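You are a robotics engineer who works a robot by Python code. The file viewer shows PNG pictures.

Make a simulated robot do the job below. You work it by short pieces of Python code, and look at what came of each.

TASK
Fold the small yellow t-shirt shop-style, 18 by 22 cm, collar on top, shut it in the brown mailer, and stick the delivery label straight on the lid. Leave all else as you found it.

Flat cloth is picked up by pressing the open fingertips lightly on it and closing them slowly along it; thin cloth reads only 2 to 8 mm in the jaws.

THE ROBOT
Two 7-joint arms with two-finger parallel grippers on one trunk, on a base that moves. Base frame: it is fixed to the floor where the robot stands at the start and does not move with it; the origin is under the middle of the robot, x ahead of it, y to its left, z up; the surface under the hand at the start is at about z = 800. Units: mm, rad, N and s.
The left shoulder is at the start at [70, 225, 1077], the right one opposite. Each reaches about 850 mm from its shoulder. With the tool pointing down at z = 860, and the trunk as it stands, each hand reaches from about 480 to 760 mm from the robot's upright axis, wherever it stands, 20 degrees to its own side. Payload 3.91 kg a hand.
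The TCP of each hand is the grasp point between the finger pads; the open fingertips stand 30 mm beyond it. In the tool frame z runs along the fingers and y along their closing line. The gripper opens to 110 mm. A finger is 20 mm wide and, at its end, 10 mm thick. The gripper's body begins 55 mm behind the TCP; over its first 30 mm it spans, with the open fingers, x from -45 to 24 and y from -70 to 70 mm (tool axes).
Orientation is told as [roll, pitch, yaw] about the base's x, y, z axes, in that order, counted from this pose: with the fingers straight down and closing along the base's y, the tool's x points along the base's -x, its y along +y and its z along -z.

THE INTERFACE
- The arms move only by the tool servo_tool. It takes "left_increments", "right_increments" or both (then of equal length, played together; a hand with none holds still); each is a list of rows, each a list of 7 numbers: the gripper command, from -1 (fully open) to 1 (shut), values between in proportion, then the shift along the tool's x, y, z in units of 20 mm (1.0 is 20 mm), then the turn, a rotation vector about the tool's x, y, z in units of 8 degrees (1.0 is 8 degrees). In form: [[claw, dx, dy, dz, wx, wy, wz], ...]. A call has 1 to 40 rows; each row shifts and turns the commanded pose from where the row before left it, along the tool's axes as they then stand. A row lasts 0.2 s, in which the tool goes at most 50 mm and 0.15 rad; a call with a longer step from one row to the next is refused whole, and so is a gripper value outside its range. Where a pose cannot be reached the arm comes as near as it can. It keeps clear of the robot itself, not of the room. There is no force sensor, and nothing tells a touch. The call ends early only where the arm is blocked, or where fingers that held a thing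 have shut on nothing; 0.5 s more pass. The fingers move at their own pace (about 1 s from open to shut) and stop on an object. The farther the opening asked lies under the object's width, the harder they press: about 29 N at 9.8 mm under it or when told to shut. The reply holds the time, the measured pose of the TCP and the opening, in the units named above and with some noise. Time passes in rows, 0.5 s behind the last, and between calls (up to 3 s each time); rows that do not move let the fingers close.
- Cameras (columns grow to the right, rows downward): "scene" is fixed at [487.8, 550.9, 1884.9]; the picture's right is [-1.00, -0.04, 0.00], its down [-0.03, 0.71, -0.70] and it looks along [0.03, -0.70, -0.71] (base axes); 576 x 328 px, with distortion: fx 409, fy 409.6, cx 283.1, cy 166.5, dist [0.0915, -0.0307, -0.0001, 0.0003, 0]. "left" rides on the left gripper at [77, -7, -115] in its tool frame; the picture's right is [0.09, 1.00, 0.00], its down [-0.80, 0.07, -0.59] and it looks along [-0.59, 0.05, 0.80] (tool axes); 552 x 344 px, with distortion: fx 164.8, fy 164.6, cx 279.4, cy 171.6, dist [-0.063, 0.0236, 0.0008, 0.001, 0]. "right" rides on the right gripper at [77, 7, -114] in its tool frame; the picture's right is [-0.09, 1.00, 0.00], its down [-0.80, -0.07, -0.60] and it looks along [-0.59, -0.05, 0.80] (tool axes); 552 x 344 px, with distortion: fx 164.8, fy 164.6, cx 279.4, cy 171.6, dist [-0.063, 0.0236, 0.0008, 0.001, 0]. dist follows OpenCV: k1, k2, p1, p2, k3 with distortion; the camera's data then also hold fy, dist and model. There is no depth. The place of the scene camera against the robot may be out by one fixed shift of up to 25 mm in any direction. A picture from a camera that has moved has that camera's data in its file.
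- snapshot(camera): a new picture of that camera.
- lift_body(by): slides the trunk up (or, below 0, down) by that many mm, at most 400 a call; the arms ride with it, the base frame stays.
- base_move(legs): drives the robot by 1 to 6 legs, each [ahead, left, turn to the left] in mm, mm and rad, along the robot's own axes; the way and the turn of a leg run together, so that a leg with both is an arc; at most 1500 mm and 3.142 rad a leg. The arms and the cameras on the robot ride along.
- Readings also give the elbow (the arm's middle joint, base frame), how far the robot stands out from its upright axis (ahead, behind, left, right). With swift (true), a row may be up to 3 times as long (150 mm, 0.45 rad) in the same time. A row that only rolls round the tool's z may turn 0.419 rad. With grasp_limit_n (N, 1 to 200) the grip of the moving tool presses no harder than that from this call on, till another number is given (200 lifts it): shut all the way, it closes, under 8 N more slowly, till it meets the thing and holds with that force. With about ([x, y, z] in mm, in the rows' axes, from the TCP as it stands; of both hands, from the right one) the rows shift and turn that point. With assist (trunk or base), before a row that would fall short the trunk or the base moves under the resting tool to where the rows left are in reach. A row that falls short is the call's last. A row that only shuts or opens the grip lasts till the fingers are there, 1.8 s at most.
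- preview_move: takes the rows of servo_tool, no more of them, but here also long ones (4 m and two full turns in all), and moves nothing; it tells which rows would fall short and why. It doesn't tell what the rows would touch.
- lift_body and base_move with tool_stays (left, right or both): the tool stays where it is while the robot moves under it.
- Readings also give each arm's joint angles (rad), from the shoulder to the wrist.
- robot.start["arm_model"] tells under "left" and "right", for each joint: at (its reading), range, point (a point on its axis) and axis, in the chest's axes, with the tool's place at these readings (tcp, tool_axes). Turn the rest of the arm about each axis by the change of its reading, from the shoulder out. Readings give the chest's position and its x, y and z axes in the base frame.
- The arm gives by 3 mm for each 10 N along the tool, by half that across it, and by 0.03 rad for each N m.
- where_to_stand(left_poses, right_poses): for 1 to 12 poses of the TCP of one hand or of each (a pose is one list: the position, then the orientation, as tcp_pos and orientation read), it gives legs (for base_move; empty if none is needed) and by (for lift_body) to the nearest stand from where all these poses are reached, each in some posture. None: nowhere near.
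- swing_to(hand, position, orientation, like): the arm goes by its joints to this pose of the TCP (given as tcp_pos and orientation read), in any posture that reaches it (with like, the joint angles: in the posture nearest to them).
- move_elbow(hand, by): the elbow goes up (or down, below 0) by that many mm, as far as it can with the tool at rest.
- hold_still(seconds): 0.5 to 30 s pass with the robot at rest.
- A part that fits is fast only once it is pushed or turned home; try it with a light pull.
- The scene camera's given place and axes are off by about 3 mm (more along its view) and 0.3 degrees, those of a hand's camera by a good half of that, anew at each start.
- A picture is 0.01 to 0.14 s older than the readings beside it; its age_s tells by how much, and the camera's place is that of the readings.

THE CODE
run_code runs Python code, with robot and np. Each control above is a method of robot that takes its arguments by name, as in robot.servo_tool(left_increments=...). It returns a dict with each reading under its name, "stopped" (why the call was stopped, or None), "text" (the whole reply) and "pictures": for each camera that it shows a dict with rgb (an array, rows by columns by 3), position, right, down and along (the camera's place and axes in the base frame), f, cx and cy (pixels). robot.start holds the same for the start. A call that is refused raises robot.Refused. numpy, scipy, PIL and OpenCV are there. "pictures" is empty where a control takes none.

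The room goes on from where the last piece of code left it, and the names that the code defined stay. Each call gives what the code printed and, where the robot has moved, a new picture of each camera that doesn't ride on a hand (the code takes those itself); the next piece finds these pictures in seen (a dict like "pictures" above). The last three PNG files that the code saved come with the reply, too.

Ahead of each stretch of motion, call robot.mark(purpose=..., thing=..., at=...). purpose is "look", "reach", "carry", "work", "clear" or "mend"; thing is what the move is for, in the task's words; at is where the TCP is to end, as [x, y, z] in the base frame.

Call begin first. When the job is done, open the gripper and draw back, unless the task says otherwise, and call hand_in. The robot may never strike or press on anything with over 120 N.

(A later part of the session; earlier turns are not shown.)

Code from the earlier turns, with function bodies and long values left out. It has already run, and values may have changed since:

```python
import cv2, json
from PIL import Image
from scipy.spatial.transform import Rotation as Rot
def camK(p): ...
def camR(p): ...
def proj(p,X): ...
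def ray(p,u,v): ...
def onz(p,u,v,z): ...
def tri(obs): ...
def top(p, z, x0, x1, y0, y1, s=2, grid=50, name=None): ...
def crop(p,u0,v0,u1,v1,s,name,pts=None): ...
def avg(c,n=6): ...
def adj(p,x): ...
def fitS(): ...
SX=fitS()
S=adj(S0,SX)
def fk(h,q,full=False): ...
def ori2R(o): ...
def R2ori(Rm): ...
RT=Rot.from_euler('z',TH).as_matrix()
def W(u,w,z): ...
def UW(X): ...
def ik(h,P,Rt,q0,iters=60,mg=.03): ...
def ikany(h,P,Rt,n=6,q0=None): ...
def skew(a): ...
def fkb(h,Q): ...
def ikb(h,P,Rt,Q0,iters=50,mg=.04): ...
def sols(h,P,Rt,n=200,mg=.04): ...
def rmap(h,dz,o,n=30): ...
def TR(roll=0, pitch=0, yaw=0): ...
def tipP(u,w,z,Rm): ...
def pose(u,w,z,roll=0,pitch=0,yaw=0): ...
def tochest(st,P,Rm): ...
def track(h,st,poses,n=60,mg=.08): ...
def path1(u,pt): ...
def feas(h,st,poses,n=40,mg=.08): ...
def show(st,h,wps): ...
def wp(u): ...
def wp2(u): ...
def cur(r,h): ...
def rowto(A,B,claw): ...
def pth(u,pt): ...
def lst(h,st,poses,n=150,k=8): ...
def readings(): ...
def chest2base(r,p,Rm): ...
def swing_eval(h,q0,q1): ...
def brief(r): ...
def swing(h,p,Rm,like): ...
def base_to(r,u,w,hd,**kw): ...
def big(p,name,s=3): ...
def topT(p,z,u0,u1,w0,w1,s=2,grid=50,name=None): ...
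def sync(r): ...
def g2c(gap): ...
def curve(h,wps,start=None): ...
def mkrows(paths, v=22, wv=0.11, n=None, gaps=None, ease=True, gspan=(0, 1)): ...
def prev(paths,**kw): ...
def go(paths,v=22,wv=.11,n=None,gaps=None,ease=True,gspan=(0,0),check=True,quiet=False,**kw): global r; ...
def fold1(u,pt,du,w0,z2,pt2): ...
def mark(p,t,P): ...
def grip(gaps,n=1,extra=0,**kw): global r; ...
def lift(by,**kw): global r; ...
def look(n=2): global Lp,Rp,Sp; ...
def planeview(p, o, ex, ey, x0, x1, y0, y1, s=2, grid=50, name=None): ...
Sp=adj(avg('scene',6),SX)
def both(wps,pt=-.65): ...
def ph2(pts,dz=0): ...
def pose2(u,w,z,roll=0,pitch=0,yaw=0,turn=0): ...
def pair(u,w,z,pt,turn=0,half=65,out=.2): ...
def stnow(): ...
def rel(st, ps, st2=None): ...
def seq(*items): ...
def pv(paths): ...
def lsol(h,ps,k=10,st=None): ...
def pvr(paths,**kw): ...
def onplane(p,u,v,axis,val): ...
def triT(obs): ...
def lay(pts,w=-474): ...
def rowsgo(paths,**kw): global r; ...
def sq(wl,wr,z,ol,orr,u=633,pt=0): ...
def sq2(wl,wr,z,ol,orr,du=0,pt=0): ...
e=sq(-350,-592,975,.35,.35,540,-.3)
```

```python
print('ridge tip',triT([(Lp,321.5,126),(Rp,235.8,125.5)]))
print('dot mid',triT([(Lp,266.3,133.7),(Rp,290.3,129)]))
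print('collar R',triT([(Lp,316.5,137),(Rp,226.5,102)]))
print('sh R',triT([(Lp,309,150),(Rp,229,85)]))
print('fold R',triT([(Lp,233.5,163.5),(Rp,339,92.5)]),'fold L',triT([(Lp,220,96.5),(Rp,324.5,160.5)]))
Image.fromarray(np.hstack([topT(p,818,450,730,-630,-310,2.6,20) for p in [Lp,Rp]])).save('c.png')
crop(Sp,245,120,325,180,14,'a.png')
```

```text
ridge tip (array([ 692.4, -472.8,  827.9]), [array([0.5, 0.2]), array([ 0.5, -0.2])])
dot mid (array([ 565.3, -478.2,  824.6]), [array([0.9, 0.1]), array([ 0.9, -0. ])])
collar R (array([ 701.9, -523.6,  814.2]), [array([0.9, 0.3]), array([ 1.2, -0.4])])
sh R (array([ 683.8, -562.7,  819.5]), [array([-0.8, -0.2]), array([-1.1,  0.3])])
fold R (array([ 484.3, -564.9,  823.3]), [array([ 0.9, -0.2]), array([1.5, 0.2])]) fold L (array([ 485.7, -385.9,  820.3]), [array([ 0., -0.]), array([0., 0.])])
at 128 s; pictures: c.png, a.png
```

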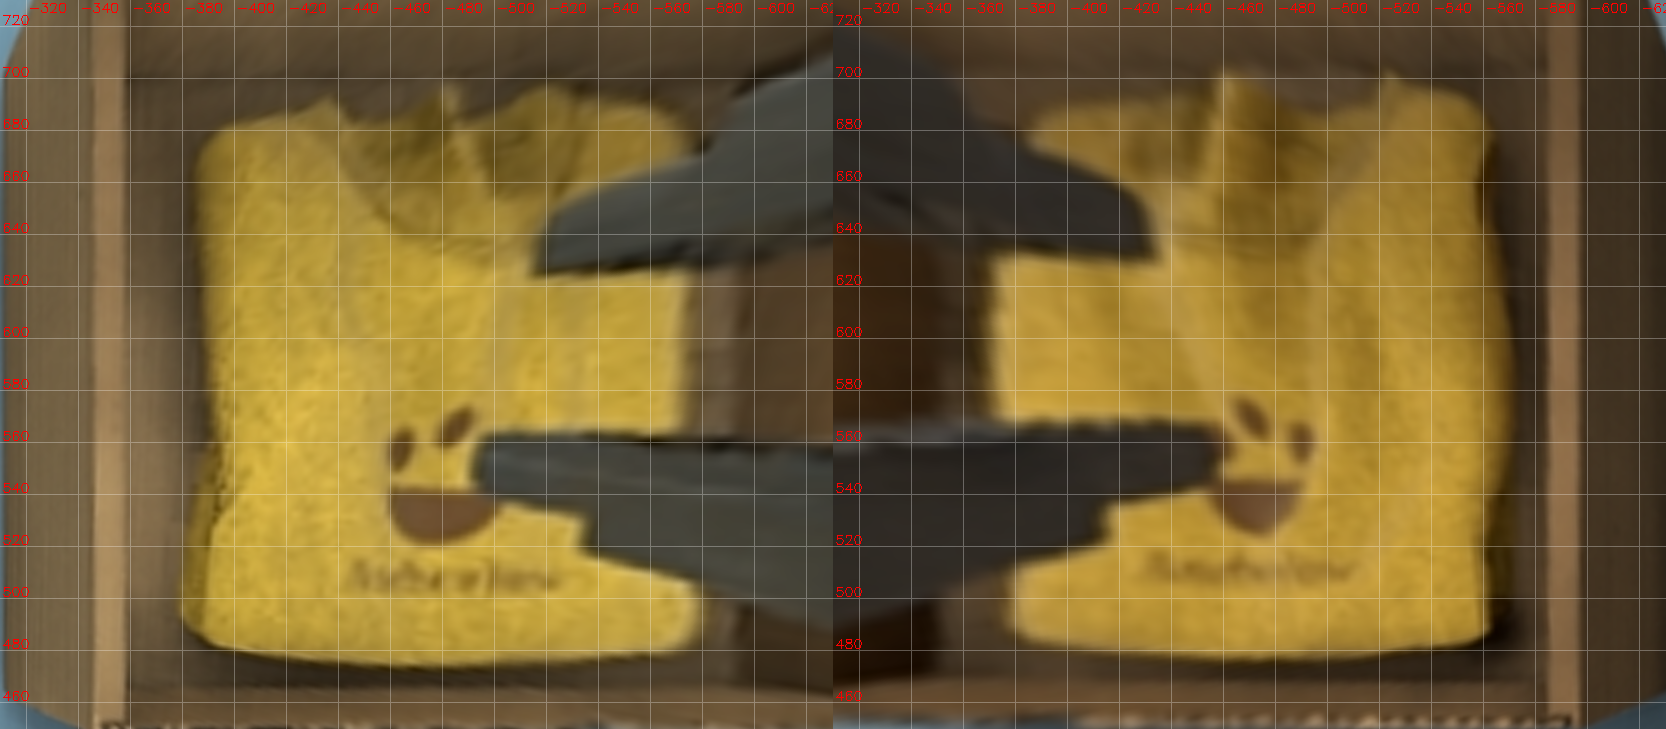

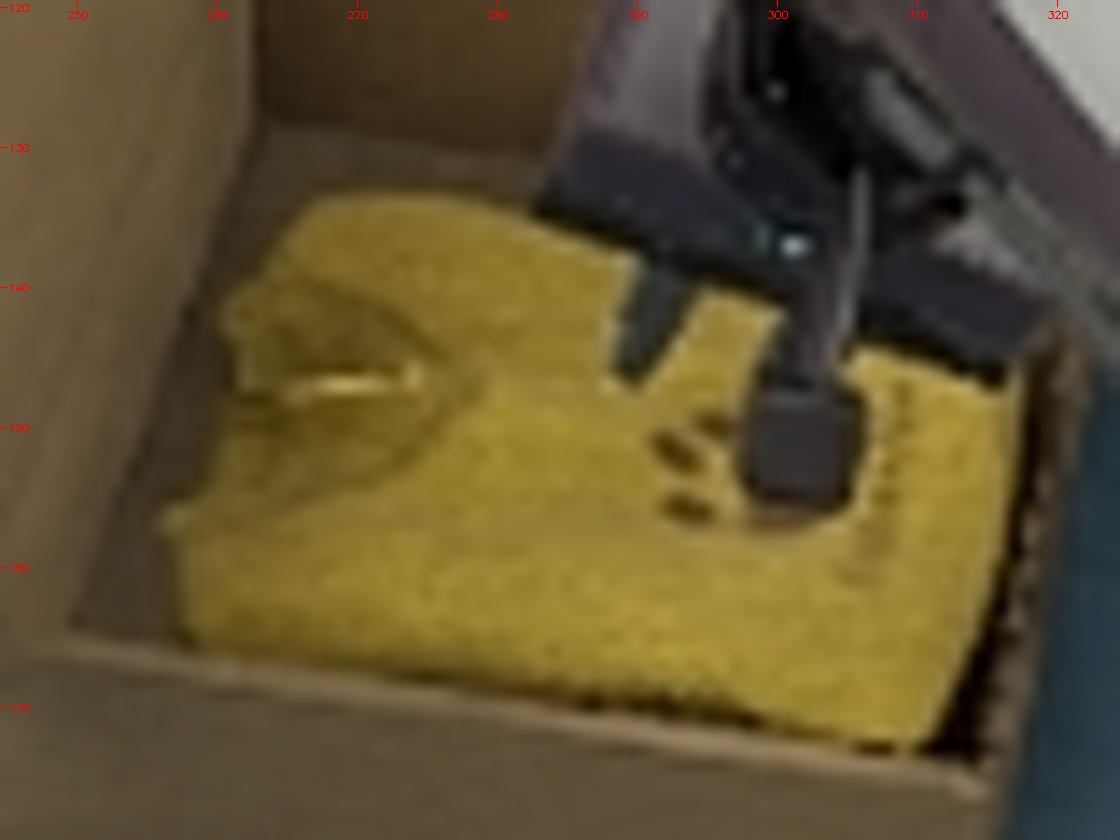

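```python
WC={'left':-329.,'right':-613.};SG={'left':1,'right':-1}
def mk(tip,zt,xt):
    zt=np.array(zt,float);zt/=np.linalg.norm(zt);xt=np.array(xt,float);xt-=zt*(xt@zt);xt/=np.linalg.norm(xt)
    Rm=RT@np.column_stack([xt,np.cross(zt,xt),zt]); return (tipP(*tip,Rm),Rm)
def fork(h,phi,rad,z=1060,uc=718,gam=45,lat=0,du=0):
    f=np.radians(phi);g=np.radians(gam);d=np.array([-np.sin(f),SG[h]*np.cos(f),0]);e=np.array([0,0,1.])
    return mk(np.array([uc+du,WC[h]-SG[h]*lat,z])+rad*d,-d*np.cos(g)-e*np.sin(g),d*np.sin(g)-e*np.cos(g))
def forks(*a,**k): return {h:fork(h,*a,**k) for h in WC}
pre=[(None,forks(10,105,1050,du=-85,gam=55)),(None,forks(0,100,1085))]
p=seq(*pre,(None,forks(0,35)),*[(None,forks(f,35)) for f in (30,60,90)],(None,forks(90,40,lat=50)))
print(pvr(p,v=30,wv=.13),len(mkrows(p,v=30,wv=.13)['left']))
```

```text
every row is in reach 27
at 128 s; pictures: scene
```

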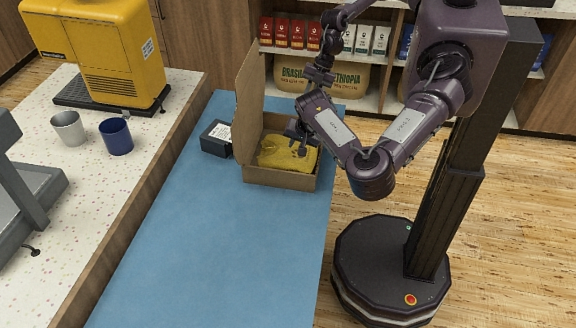

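```python
mark('reach','brown mailer',forks(0,35)['left'][0])
go(seq(*pre),v=30,wv=.12,gaps={'left':36,'right':36},gspan=(0,.4))
look(4)
big(Lp,'a.png',2);big(Rp,'b.png',2)
```

```text
t 131.0 stopped None
 left tip(uwz) [ 717.7 -227.8 1083.9] ori [-0.   -0.78 -1.56] gap 34.6 q [ 1.63  0.7  -1.81  0.84 -1.27  0.94  0.25]
 right tip(uwz) [ 716.7 -712.7 1084.4] ori [-0.   -0.79  1.57] gap 34.6 q [ 1.63  0.73 -1.78  0.87 -1.27  0.92  0.26]
 base uw [ 101.4 -472.7] hd 0.001 chest z 1334.6
at 131 s; pictures: scene, a.png, b.png
```

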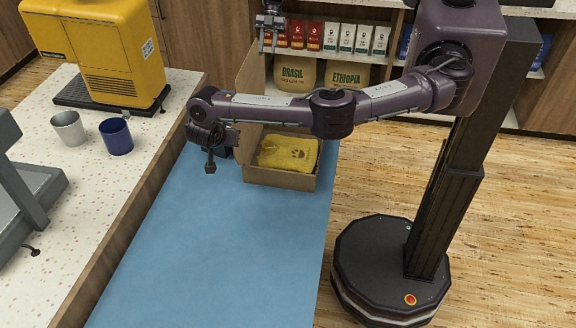

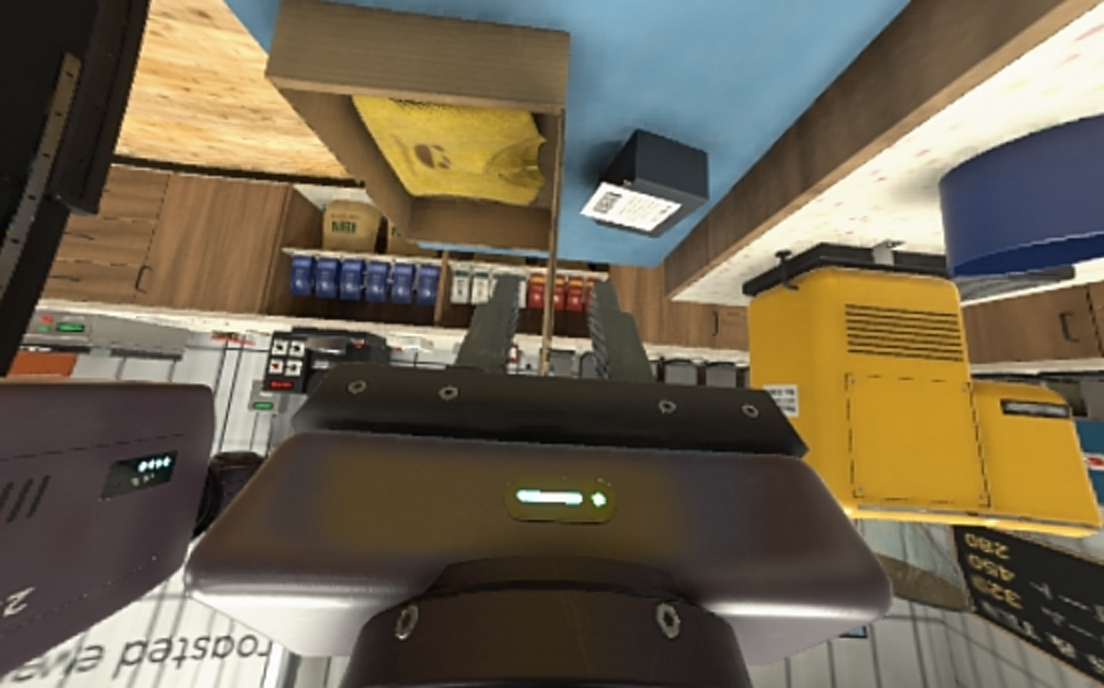

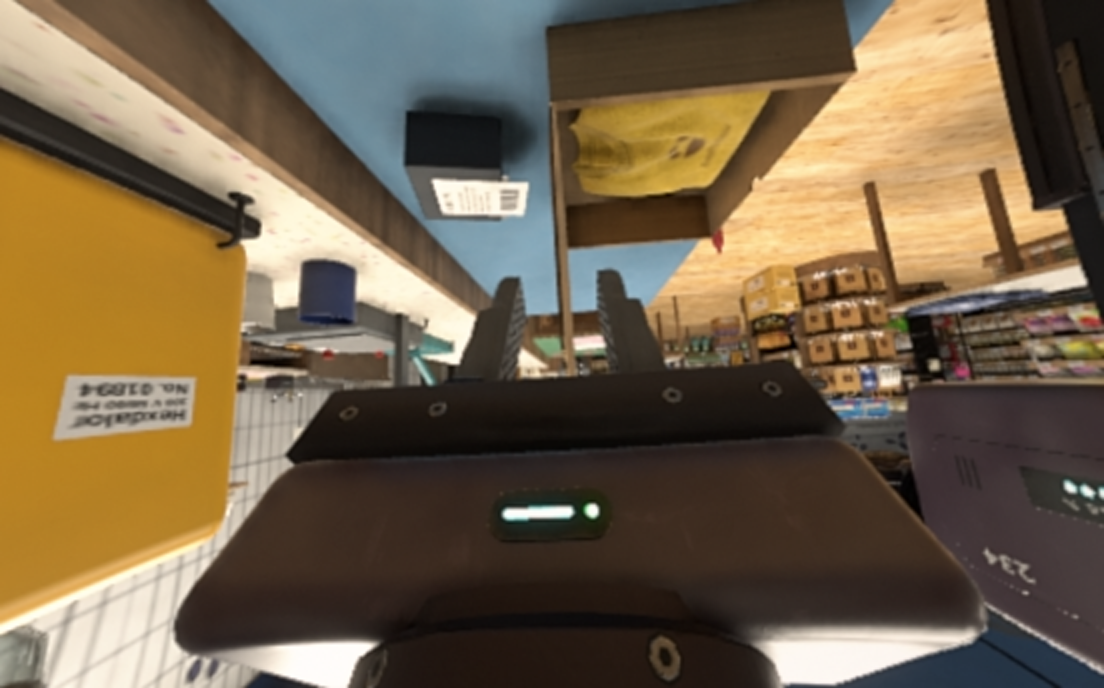

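```python
look(8);LF,RF=Lp,Rp
print(onplane(Lp,274,165,1,-254),onplane(Rp,284,165,1,-688))
crop(Lp,280,55,365,130,12,'a.png');crop(Rp,192,45,277,120,12,'b.png');crop(S,193,110,240,165,18,'c.png')
```

```text
[ 713.88 -254.   1097.53] [ 713.17 -688.   1097.22]
at 131 s; pictures: a.png, b.png, c.png
```

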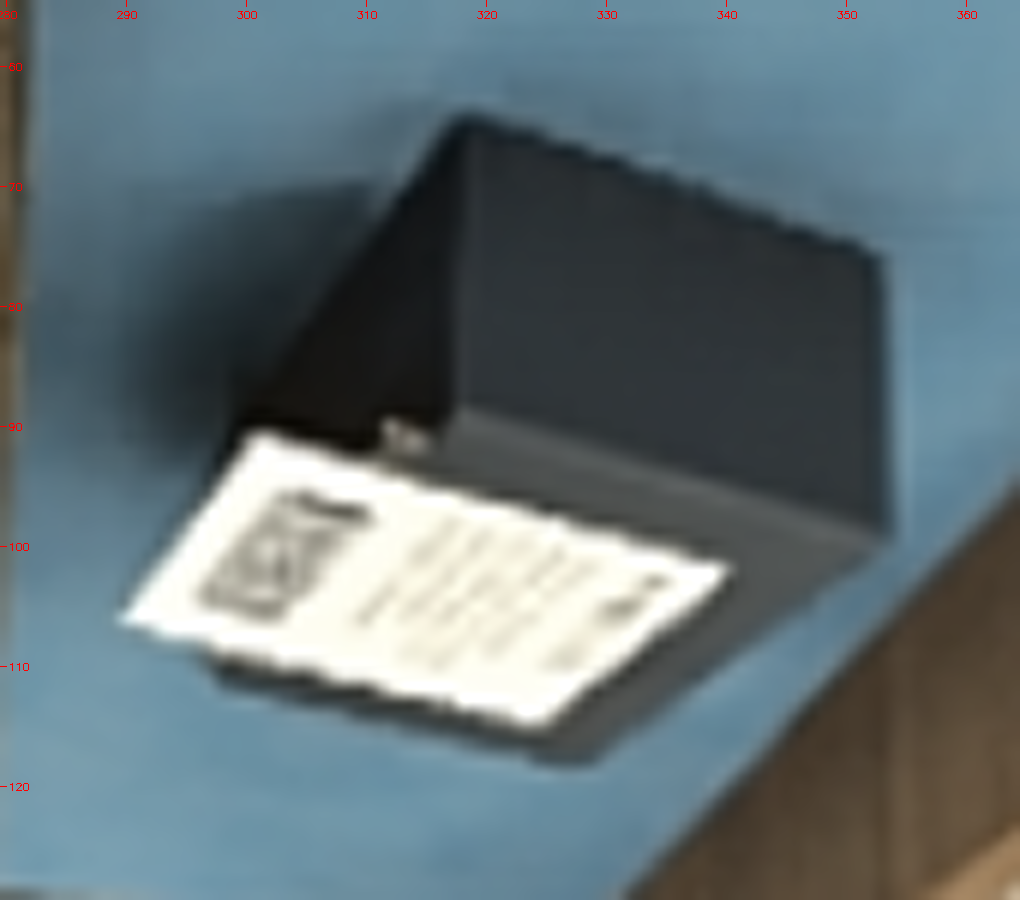

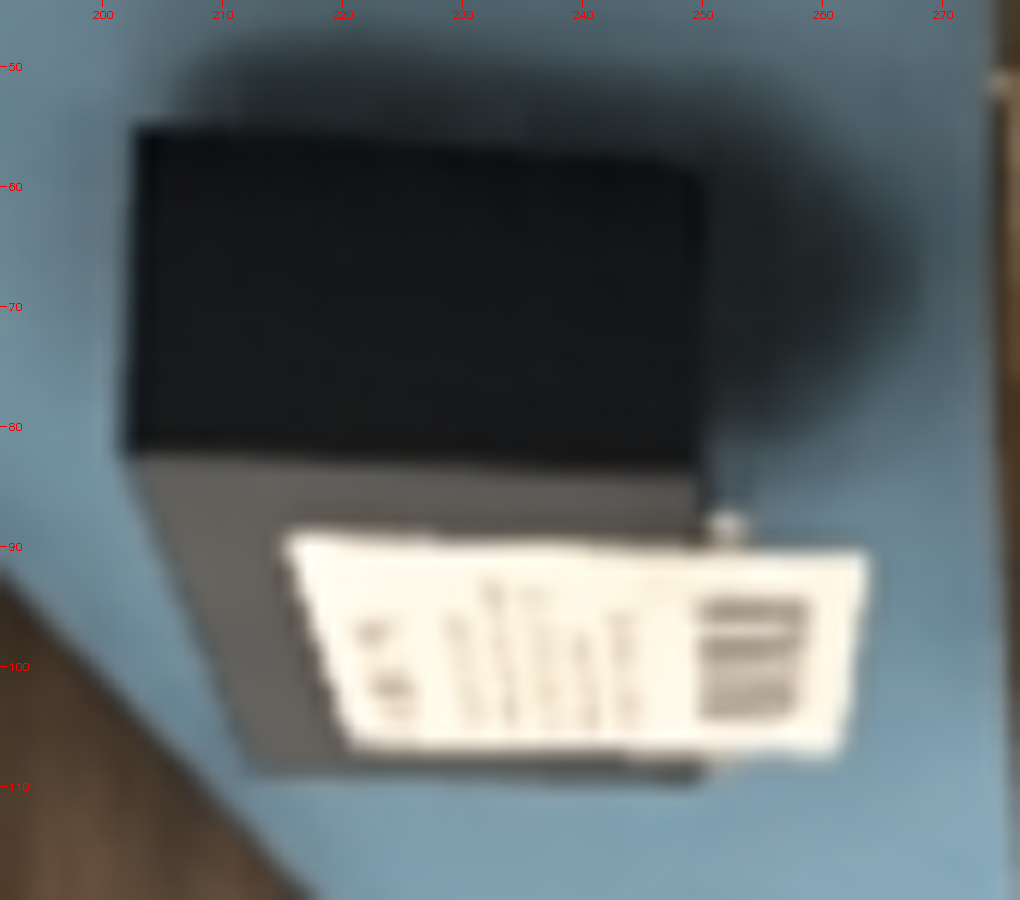

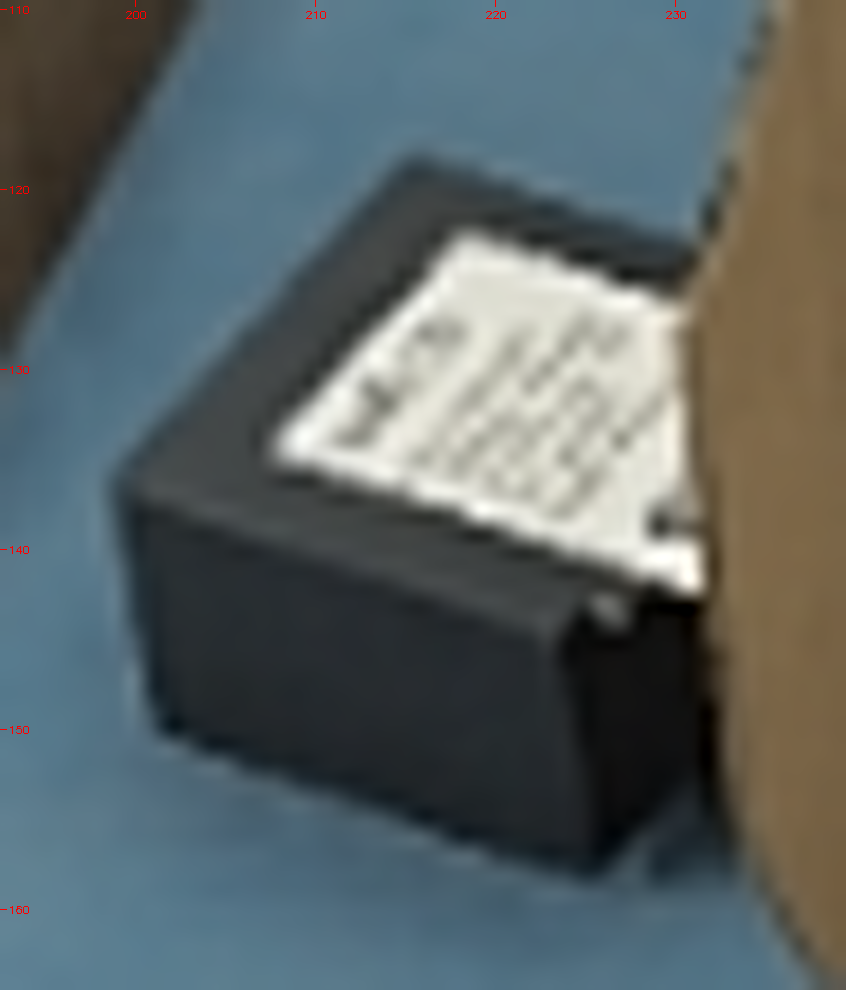

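```python
LAB={}
for n,o in dict(FL=[(LF,300.3,90.3),(RF,261.5,107.7)],FR=[(LF,289.3,106.3),(RF,264,90.6)],BL=[(LF,340.7,101.8),(RF,220.5,106.8),(S,207.3,135)],BR=[(LF,324.7,115.3),(RF,215,88.8),(S,218.3,122.3)],
   dFLt=[(LF,317.7,88.7),(RF,250,110),(S,223,144.5)],dBLt=[(LF,354,99.5),(RF,212,109),(S,198.7,136)],dBRt=[(LF,328,118.7),(RF,201.5,82.3),(S,215.5,118)],dFRt=[(LF,297,111),(RF,249.7,84)]).items():
    LAB[n],e=triT(o);print(n,LAB[n],e)
K=dict(uc=715)
mark('work','brown mailer',forks(92,35,**K)['left'][0])
go(seq((None,forks(0,35,**K))),v=20,gaps={'left':12,'right':12},gspan=(.5,1),quiet=True)
go(seq(*[(None,forks(f,35,**K)) for f in (15,30,45,60,75,92)]),wv=.12)
look(3)
big(Lp,'a.png',2);big(Rp,'b.png',2);crop(Sp,200,20,380,210,5,'c.png')
```

```text
FL [ 771.3 -431.   872.9] [array([1.1, 0.4]), array([ 0.9, -0.3])]
FR [ 752.8 -507.6  872.9] [array([0.6, 0.2]), array([ 0.7, -0.2])]
BL [ 885.7 -456.6  872.4] [array([ 1.3, -0.5]), array([ 0.4, -0.2]), array([ 0.6, -0.5])]
BR [ 867.3 -533.8  873.3] [array([ 0.8, -0.5]), array([0.1, 0.2]), array([ 0.6, -0.4])]
dFLt [ 811.6 -418.3  870.5] [array([ 1.4, -0.4]), array([-0.1,  0.2]), array([ 1. , -0.1])]
dBLt [ 916.3 -446.   869.6] [array([ 1. , -0.1]), array([ 0.3, -0.2]), array([ 0.4, -0.2])]
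dBRt [ 886.9 -558.3  871.2] [array([ 0.8, -0.2]), array([ 0.3, -0. ]), array([ 0.5, -0.3])]
dFRt [ 780.9 -534.5  870.6] [array([0.9, 0.3]), array([ 1.2, -0.4])]
t 136.6 stopped None
 left tip(uwz) [ 679.6 -328.6 1060.4] ori [-0.   -0.79  0.04] gap 12.5 q [ 1.2   0.78 -1.3   1.97 -1.22 -0.95  2.5 ]
 right tip(uwz) [ 677.9 -613.  1059.9] ori [ 0.01 -0.79 -0.05] gap 10.6 q [ 1.17  0.78 -1.27  1.98 -1.23 -0.96  2.5 ]
 base uw [ 101.4 -472.7] hd 0.001 chest z 1334.7
at 137 s; pictures: scene, a.png, b.png, c.png
```

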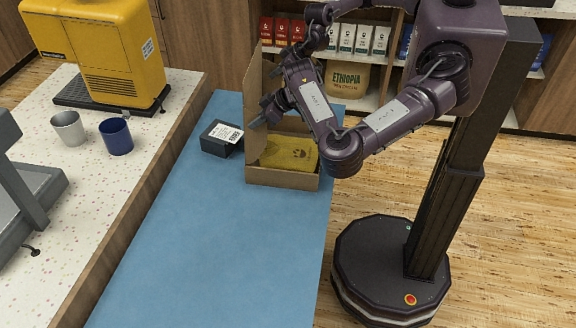

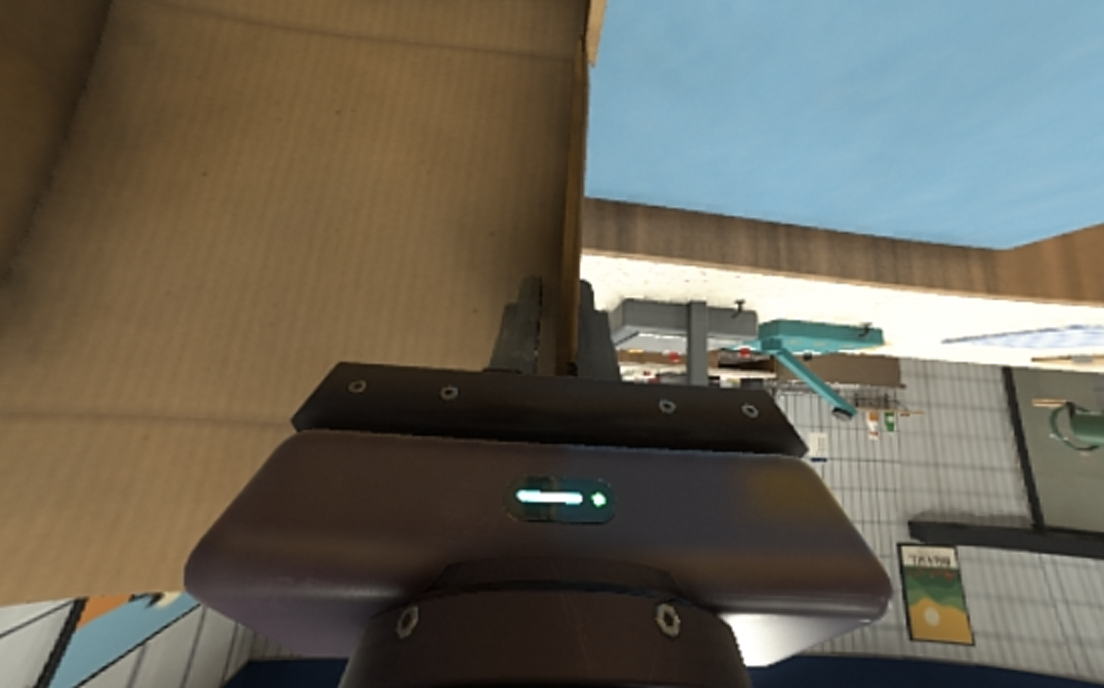

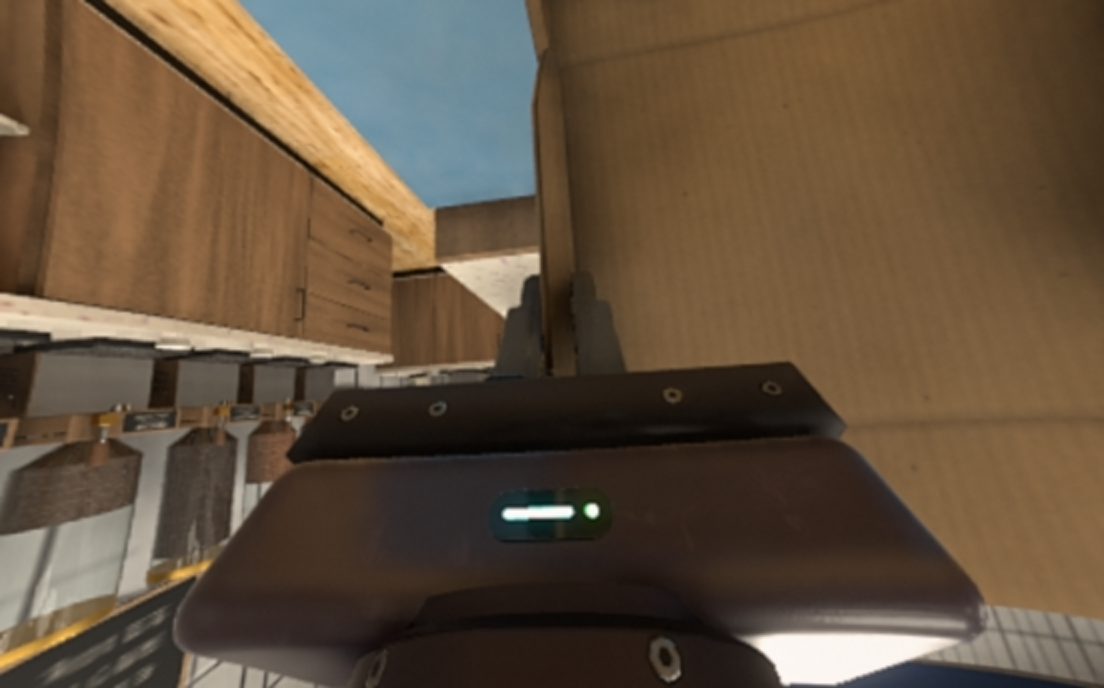

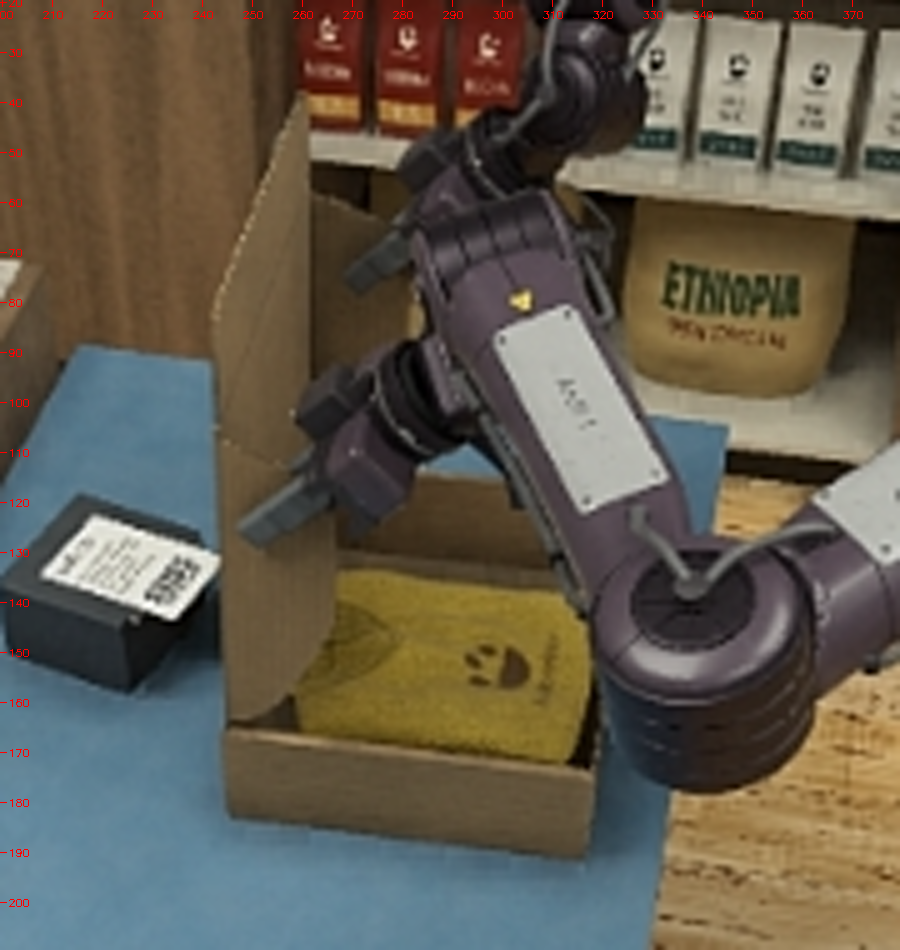

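```python
Sp=adj(avg('scene',8),SX)
BOX=dict(u=587.5,w=-470.5,a=0.0)
def B2T(p,B=None):
    B=B or BOX;c,s=np.cos(B['a']),np.sin(B['a']);p=np.atleast_2d(np.array(p,float))
    return np.c_[B['u']+c*p[:,0]-s*p[:,1],B['w']+s*p[:,0]+c*p[:,1],p[:,2]]
HU,HW=128.5,155.0
def boxlines(B=None,th=90,fl=(90,90),ff=0):
    c=[[-HU,HW],[HU,HW],[HU,-HW],[-HU,-HW]];L=[]
    for i in range(4):
        a,b=c[i],c[(i+1)%4];L+=[[a+[800],b+[800]],[a+[882],b+[882]],[a+[800],a+[882]]]
    t=np.radians(th);es=np.array([-np.cos(t),0,np.sin(t)]);en=np.array([-np.sin(t),0,-np.cos(t)]);ew=np.array([0,1.,0]);H=np.array([127,0,884.])
    P=lambda s,w,n=0:H+s*es+w*ew+n*en
    L+=[[P(0,142),P(249,142)],[P(0,-142),P(249,-142)],[P(249,142),P(249,-142)]]
    for sg,f in zip((1,-1),fl):
        f=np.radians(f);o=[(0,0),(6,18),(25,36),(60,58),(110,75),(217,75),(247,0)]
        q=[P(s,sg*(142+d*np.cos(f)),d*np.sin(f)) for s,d in o];L+=[[a,b] for a,b in zip(q,q[1:])]
    f=np.radians(ff);q=[P(249+d*np.cos(f),w,d*np.sin(f)) for w,d in [(139,0),(139,66),(127,78),(-127,78),(-139,66),(-139,0)]];L+=[[a,b] for a,b in zip(q,q[1:])]
    return [B2T(l,B) for l in L]
def overlay(p,lines,u0,v0,u1,v1,s,name):
    im=cv2.resize(np.ascontiguousarray(p['rgb'][v0:v1,u0:u1]),None,fx=s,fy=s,interpolation=cv2.INTER_CUBIC)
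    for l in lines:
        uv=proj(p,np.linspace(l[0],l[1],14)@RT.T)
        for a in uv:
            if abs(a).max()<2000: cv2.circle(im,(int((a[0]-u0+.5)*s),int((a[1]-v0+.5)*s)),1,(255,0,255),-1)
    Image.fromarray(im).save(name)
overlay(S,boxlines(fl=(0,0)),220,25,340,200,7,'a.png')
crop(Sp,235,150,330,200,14,'b.png')
```

```text
at 137 s; pictures: a.png, b.png
```

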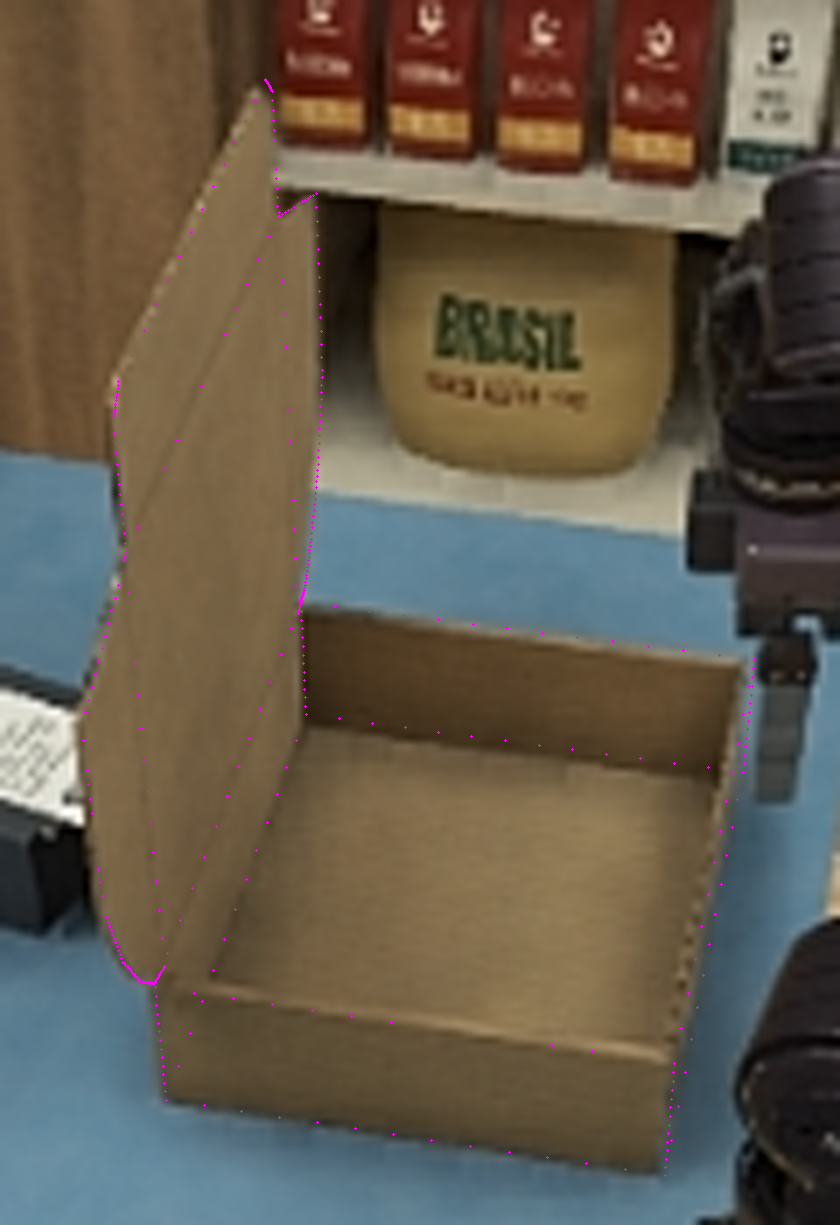

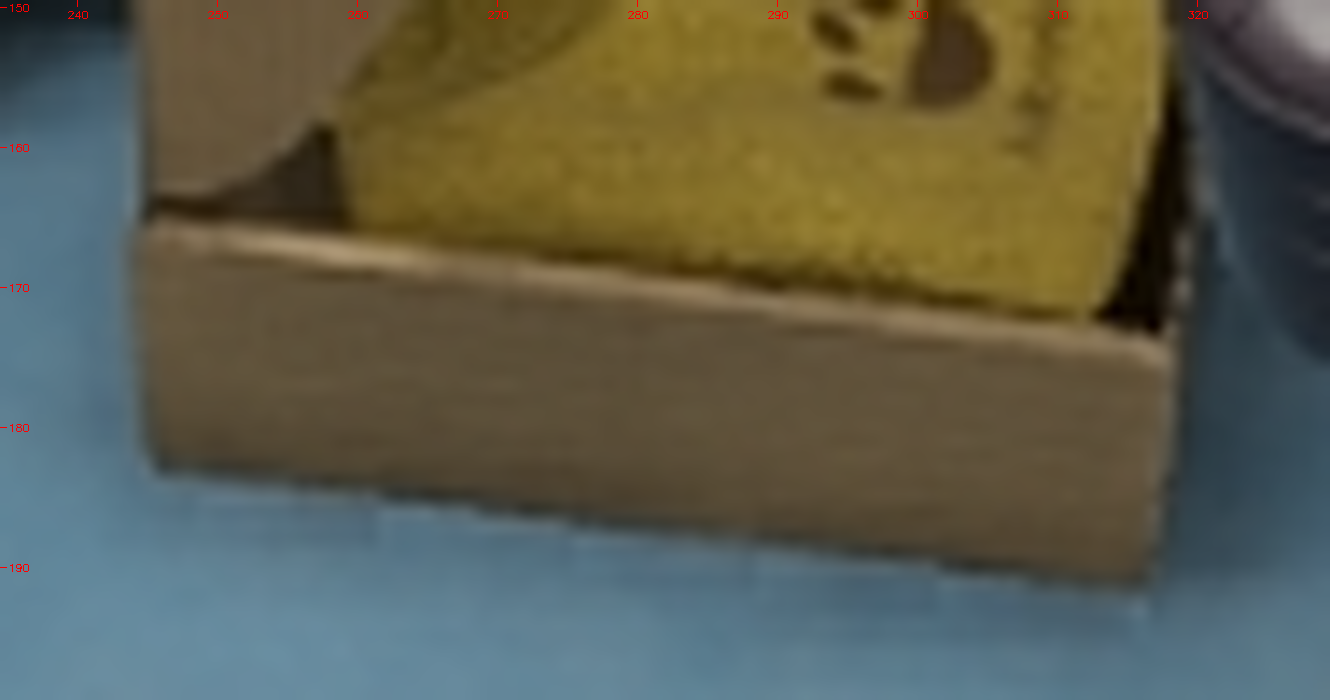

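```python
def boxfrom(bl,fl_):
    a=UW(onz(S,*bl,800))-UW(onz(S,243,181.3,800))+[716,-315.5,0];b=UW(onz(S,*fl_,800))-UW(onz(S,313.7,192,800))+[459,-315.5,0]
    ang=np.arctan2(a[1]-b[1],a[0]-b[0]);m=(a+b)/2
    return dict(u=m[0]+HW*np.sin(ang),w=m[1]-HW*np.cos(ang),a=ang)
BOX=boxfrom((245.3,183),(316.5,191.5));print(BOX)
overlay(Sp,boxlines(th=88,fl=(95,82)),220,25,340,200,6,'a.png')
overlay(Lp,boxlines(th=88,fl=(95,82)),0,0,552,344,2,'b.png');overlay(Rp,boxlines(th=88,fl=(95,82)),0,0,552,344,2,'c.png')
```

```text
{'u': np.float64(584.1377767194621), 'w': np.float64(-469.3401499836142), 'a': np.float64(0.04102127109175816)}
at 137 s; pictures: a.png, b.png, c.png
```

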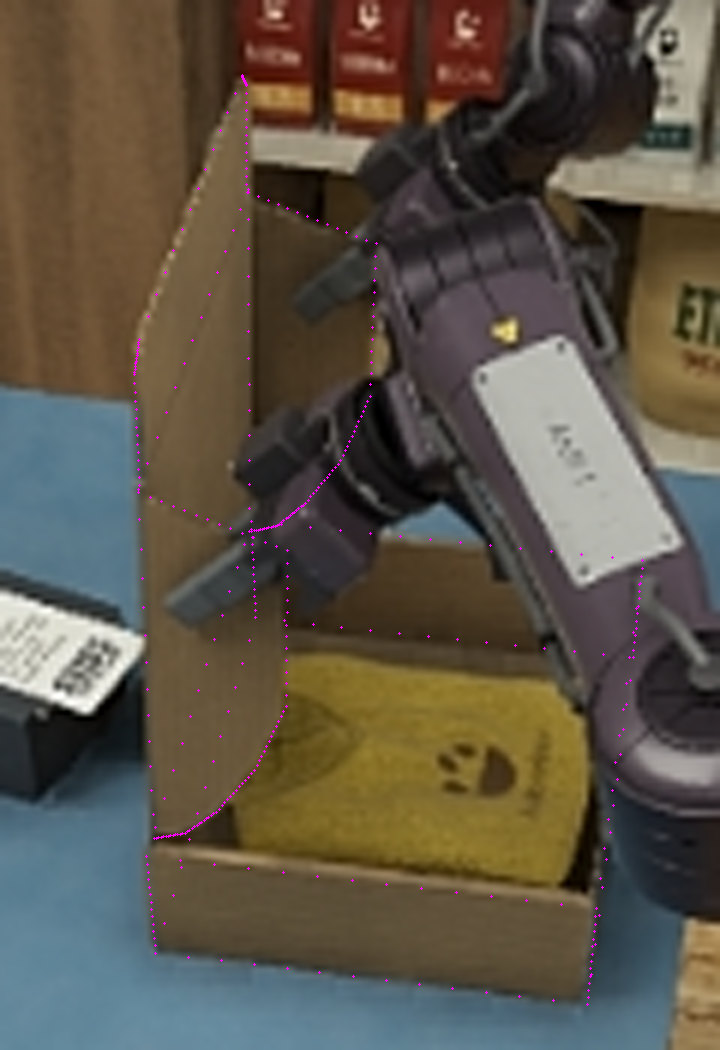

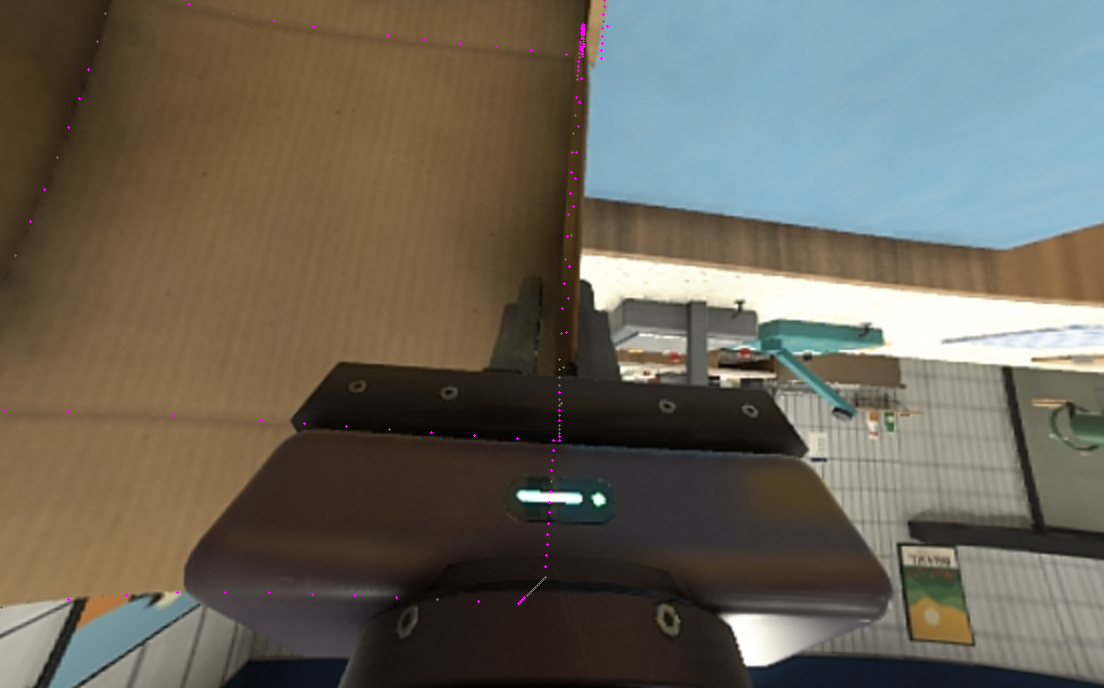

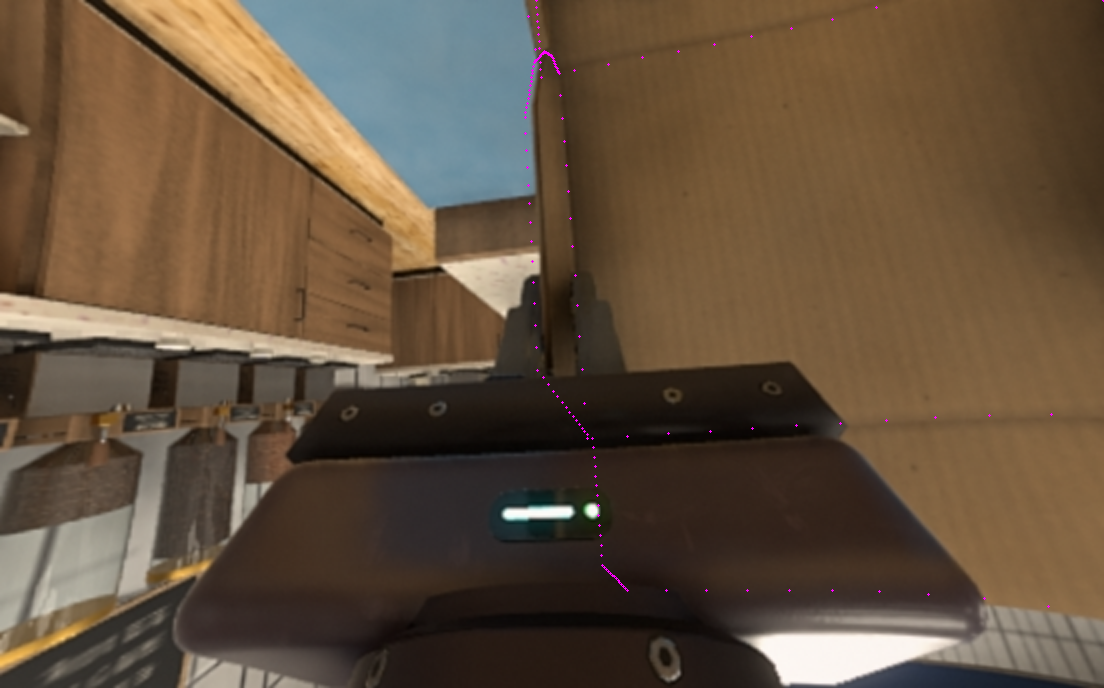

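```python
def mkB(tip,zt,xt,B=None):
    B=B or BOX;Rz=Rot.from_euler('z',B['a']).as_matrix();return mk(B2T(tip,B)[0],Rz@np.array(zt,float),Rz@np.array(xt,float))
def forkB(h,phi,rad,z=1060,gam=45,lat=0,th=88):
    f=np.radians(phi);g=np.radians(gam);d=np.array([-np.sin(f),SG[h]*np.cos(f),0]);e=np.array([0,0,1.])
    return mkB(np.array([127-(z-884)/np.tan(np.radians(th)),SG[h]*(142-lat),z])+rad*d,-d*np.cos(g)-e*np.sin(g),d*np.sin(g)-e*np.cos(g))
def forksB(*a,**k): return {h:forkB(h,*a,**k) for h in WC}
for gam in [45,52]:
  for f in [110,115,120,125]:
    print(gam,f,pvr(seq((None,forksB(102,35,gam=(45+gam)/2)),(None,forksB(f,38,gam=gam))),wv=.08))
```

```text
45 110 every row is in reach
45 115 every row is in reach
45 120 every row is in reach
45 125 every row is in reach
52 110 every row is in reach
52 115 every row is in reach
52 120 every row is in reach
52 125 every row is in reach
at 137 s; pictures: scene
```

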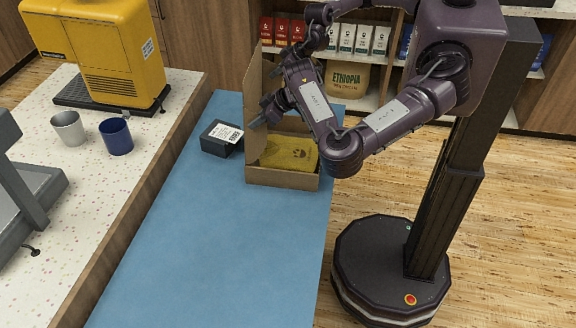

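```python
mark('work','brown mailer',forksB(117,38,gam=48)['left'][0])
go(seq((None,forksB(104,35,gam=46)),(None,forksB(117,37,gam=48))),wv=.08,gaps={'left':7.5,'right':7.5},gspan=(0,0))
look(2);crop(Sp,200,20,380,210,5,'c.png')
go(seq((None,forksB(95,50,gam=45))),wv=.1,gaps={'left':70,'right':70},gspan=(0,0))
look(4)
big(Lp,'a.png',2);big(Rp,'b.png',2)
```

```text
t 143.0 stopped None
 left tip(uwz) [ 665.7 -338.5 1058.8] ori [ 0.   -0.73  0.52] gap 7.6 q [ 0.51  0.35 -0.69  1.92 -0.38 -1.81  1.5 ]
 right tip(uwz) [ 675.  -591.5 1058.8] ori [ 0.   -0.73 -0.44] gap 8.0 q [ 0.5   0.33 -0.65  1.9  -0.45 -1.75  1.49]
 base uw [ 101.4 -472.7] hd 0.001 chest z 1334.8
t 145.0 stopped None
 left tip(uwz) [ 648.1 -328.  1059.4] ori [-0.   -0.79  0.14] gap 69.5 q [ 0.25  0.44 -0.45  2.13 -0.5  -1.5   1.21]
 right tip(uwz) [ 659.2 -603.8 1060. ] ori [-0.01 -0.79 -0.05] gap 69.9 q [ 0.26  0.4  -0.4   2.1  -0.61 -1.45  1.19]
 base uw [ 101.4 -472.7] hd 0.001 chest z 1334.9
at 145 s; pictures: scene, c.png, a.png, b.png
```

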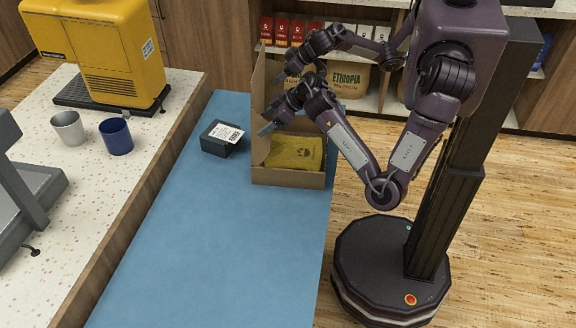

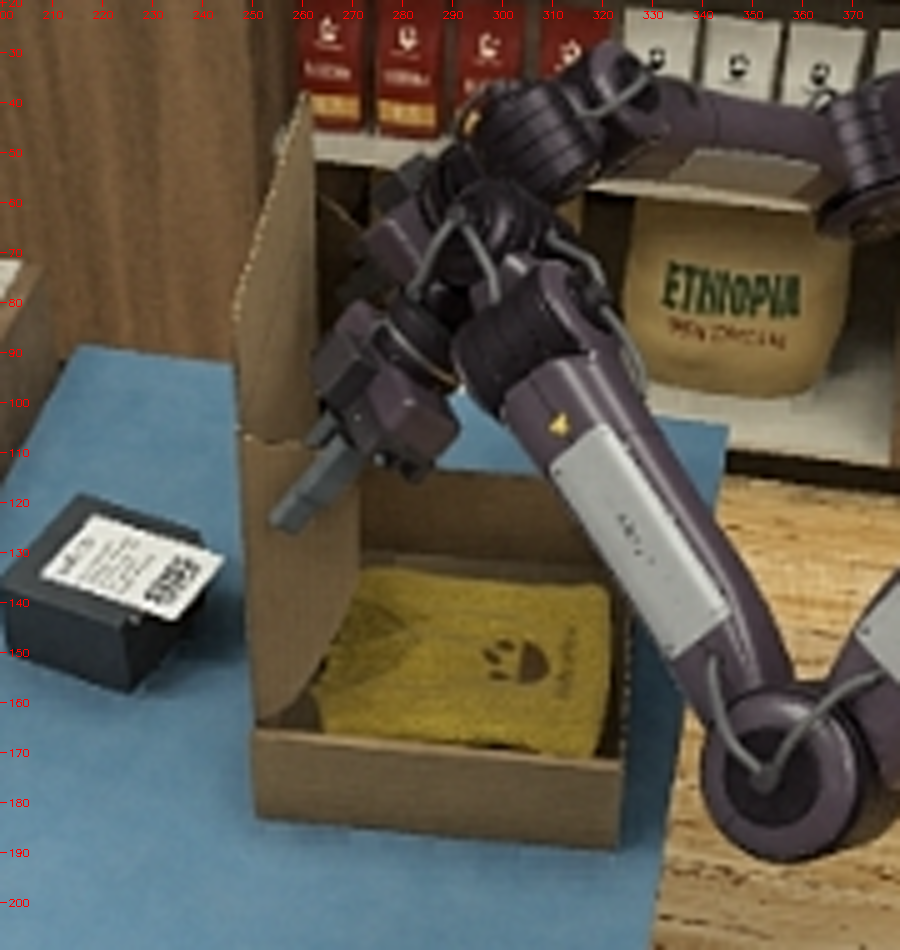

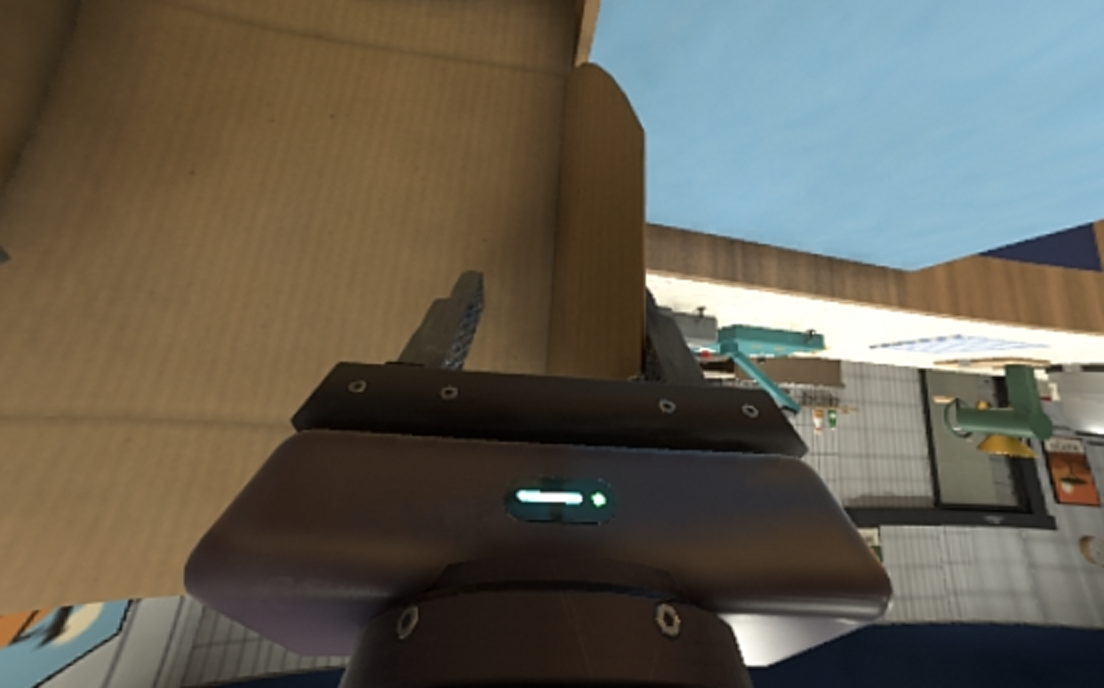

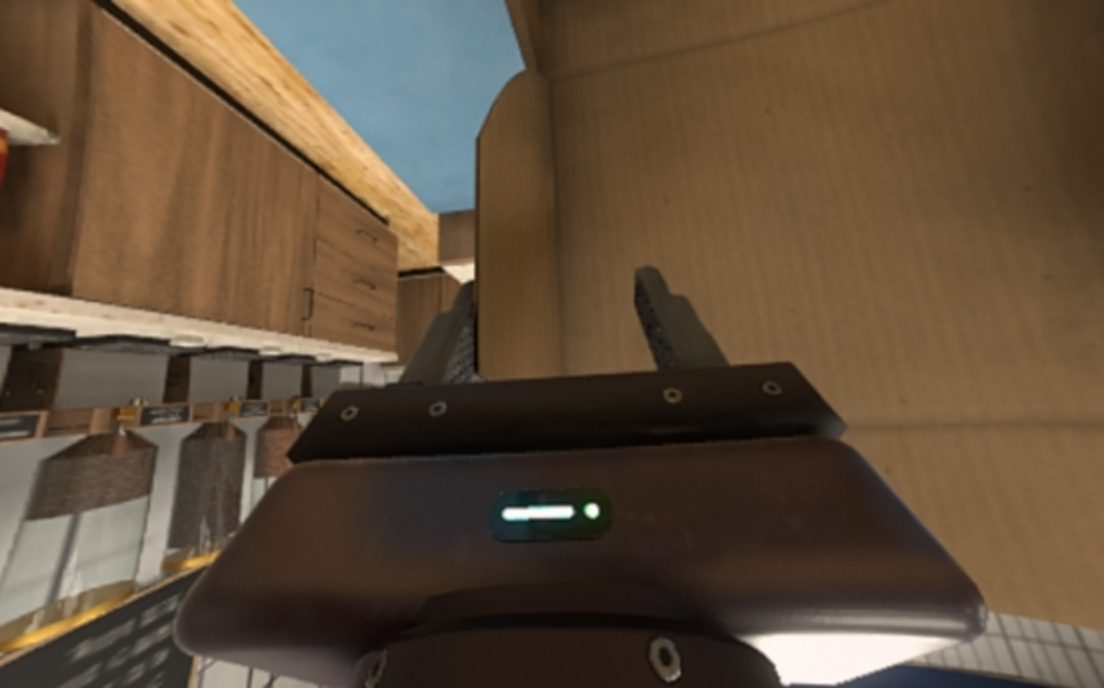

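```python
look(8)
crop(Sp,235,150,335,200,14,'c.png')
BOX=boxfrom((251.5,183.2),(323.5,189));print(BOX)
overlay(Lp,boxlines(th=89,fl=(68,68)),0,0,552,344,2,'a.png');overlay(Rp,boxlines(th=89,fl=(68,68)),0,0,552,344,2,'b.png')
```

```text
{'u': np.float64(569.7153317192189), 'w': np.float64(-478.72714083685537), 'a': np.float64(0.09116475926392424)}
at 145 s; pictures: c.png, a.png, b.png
```

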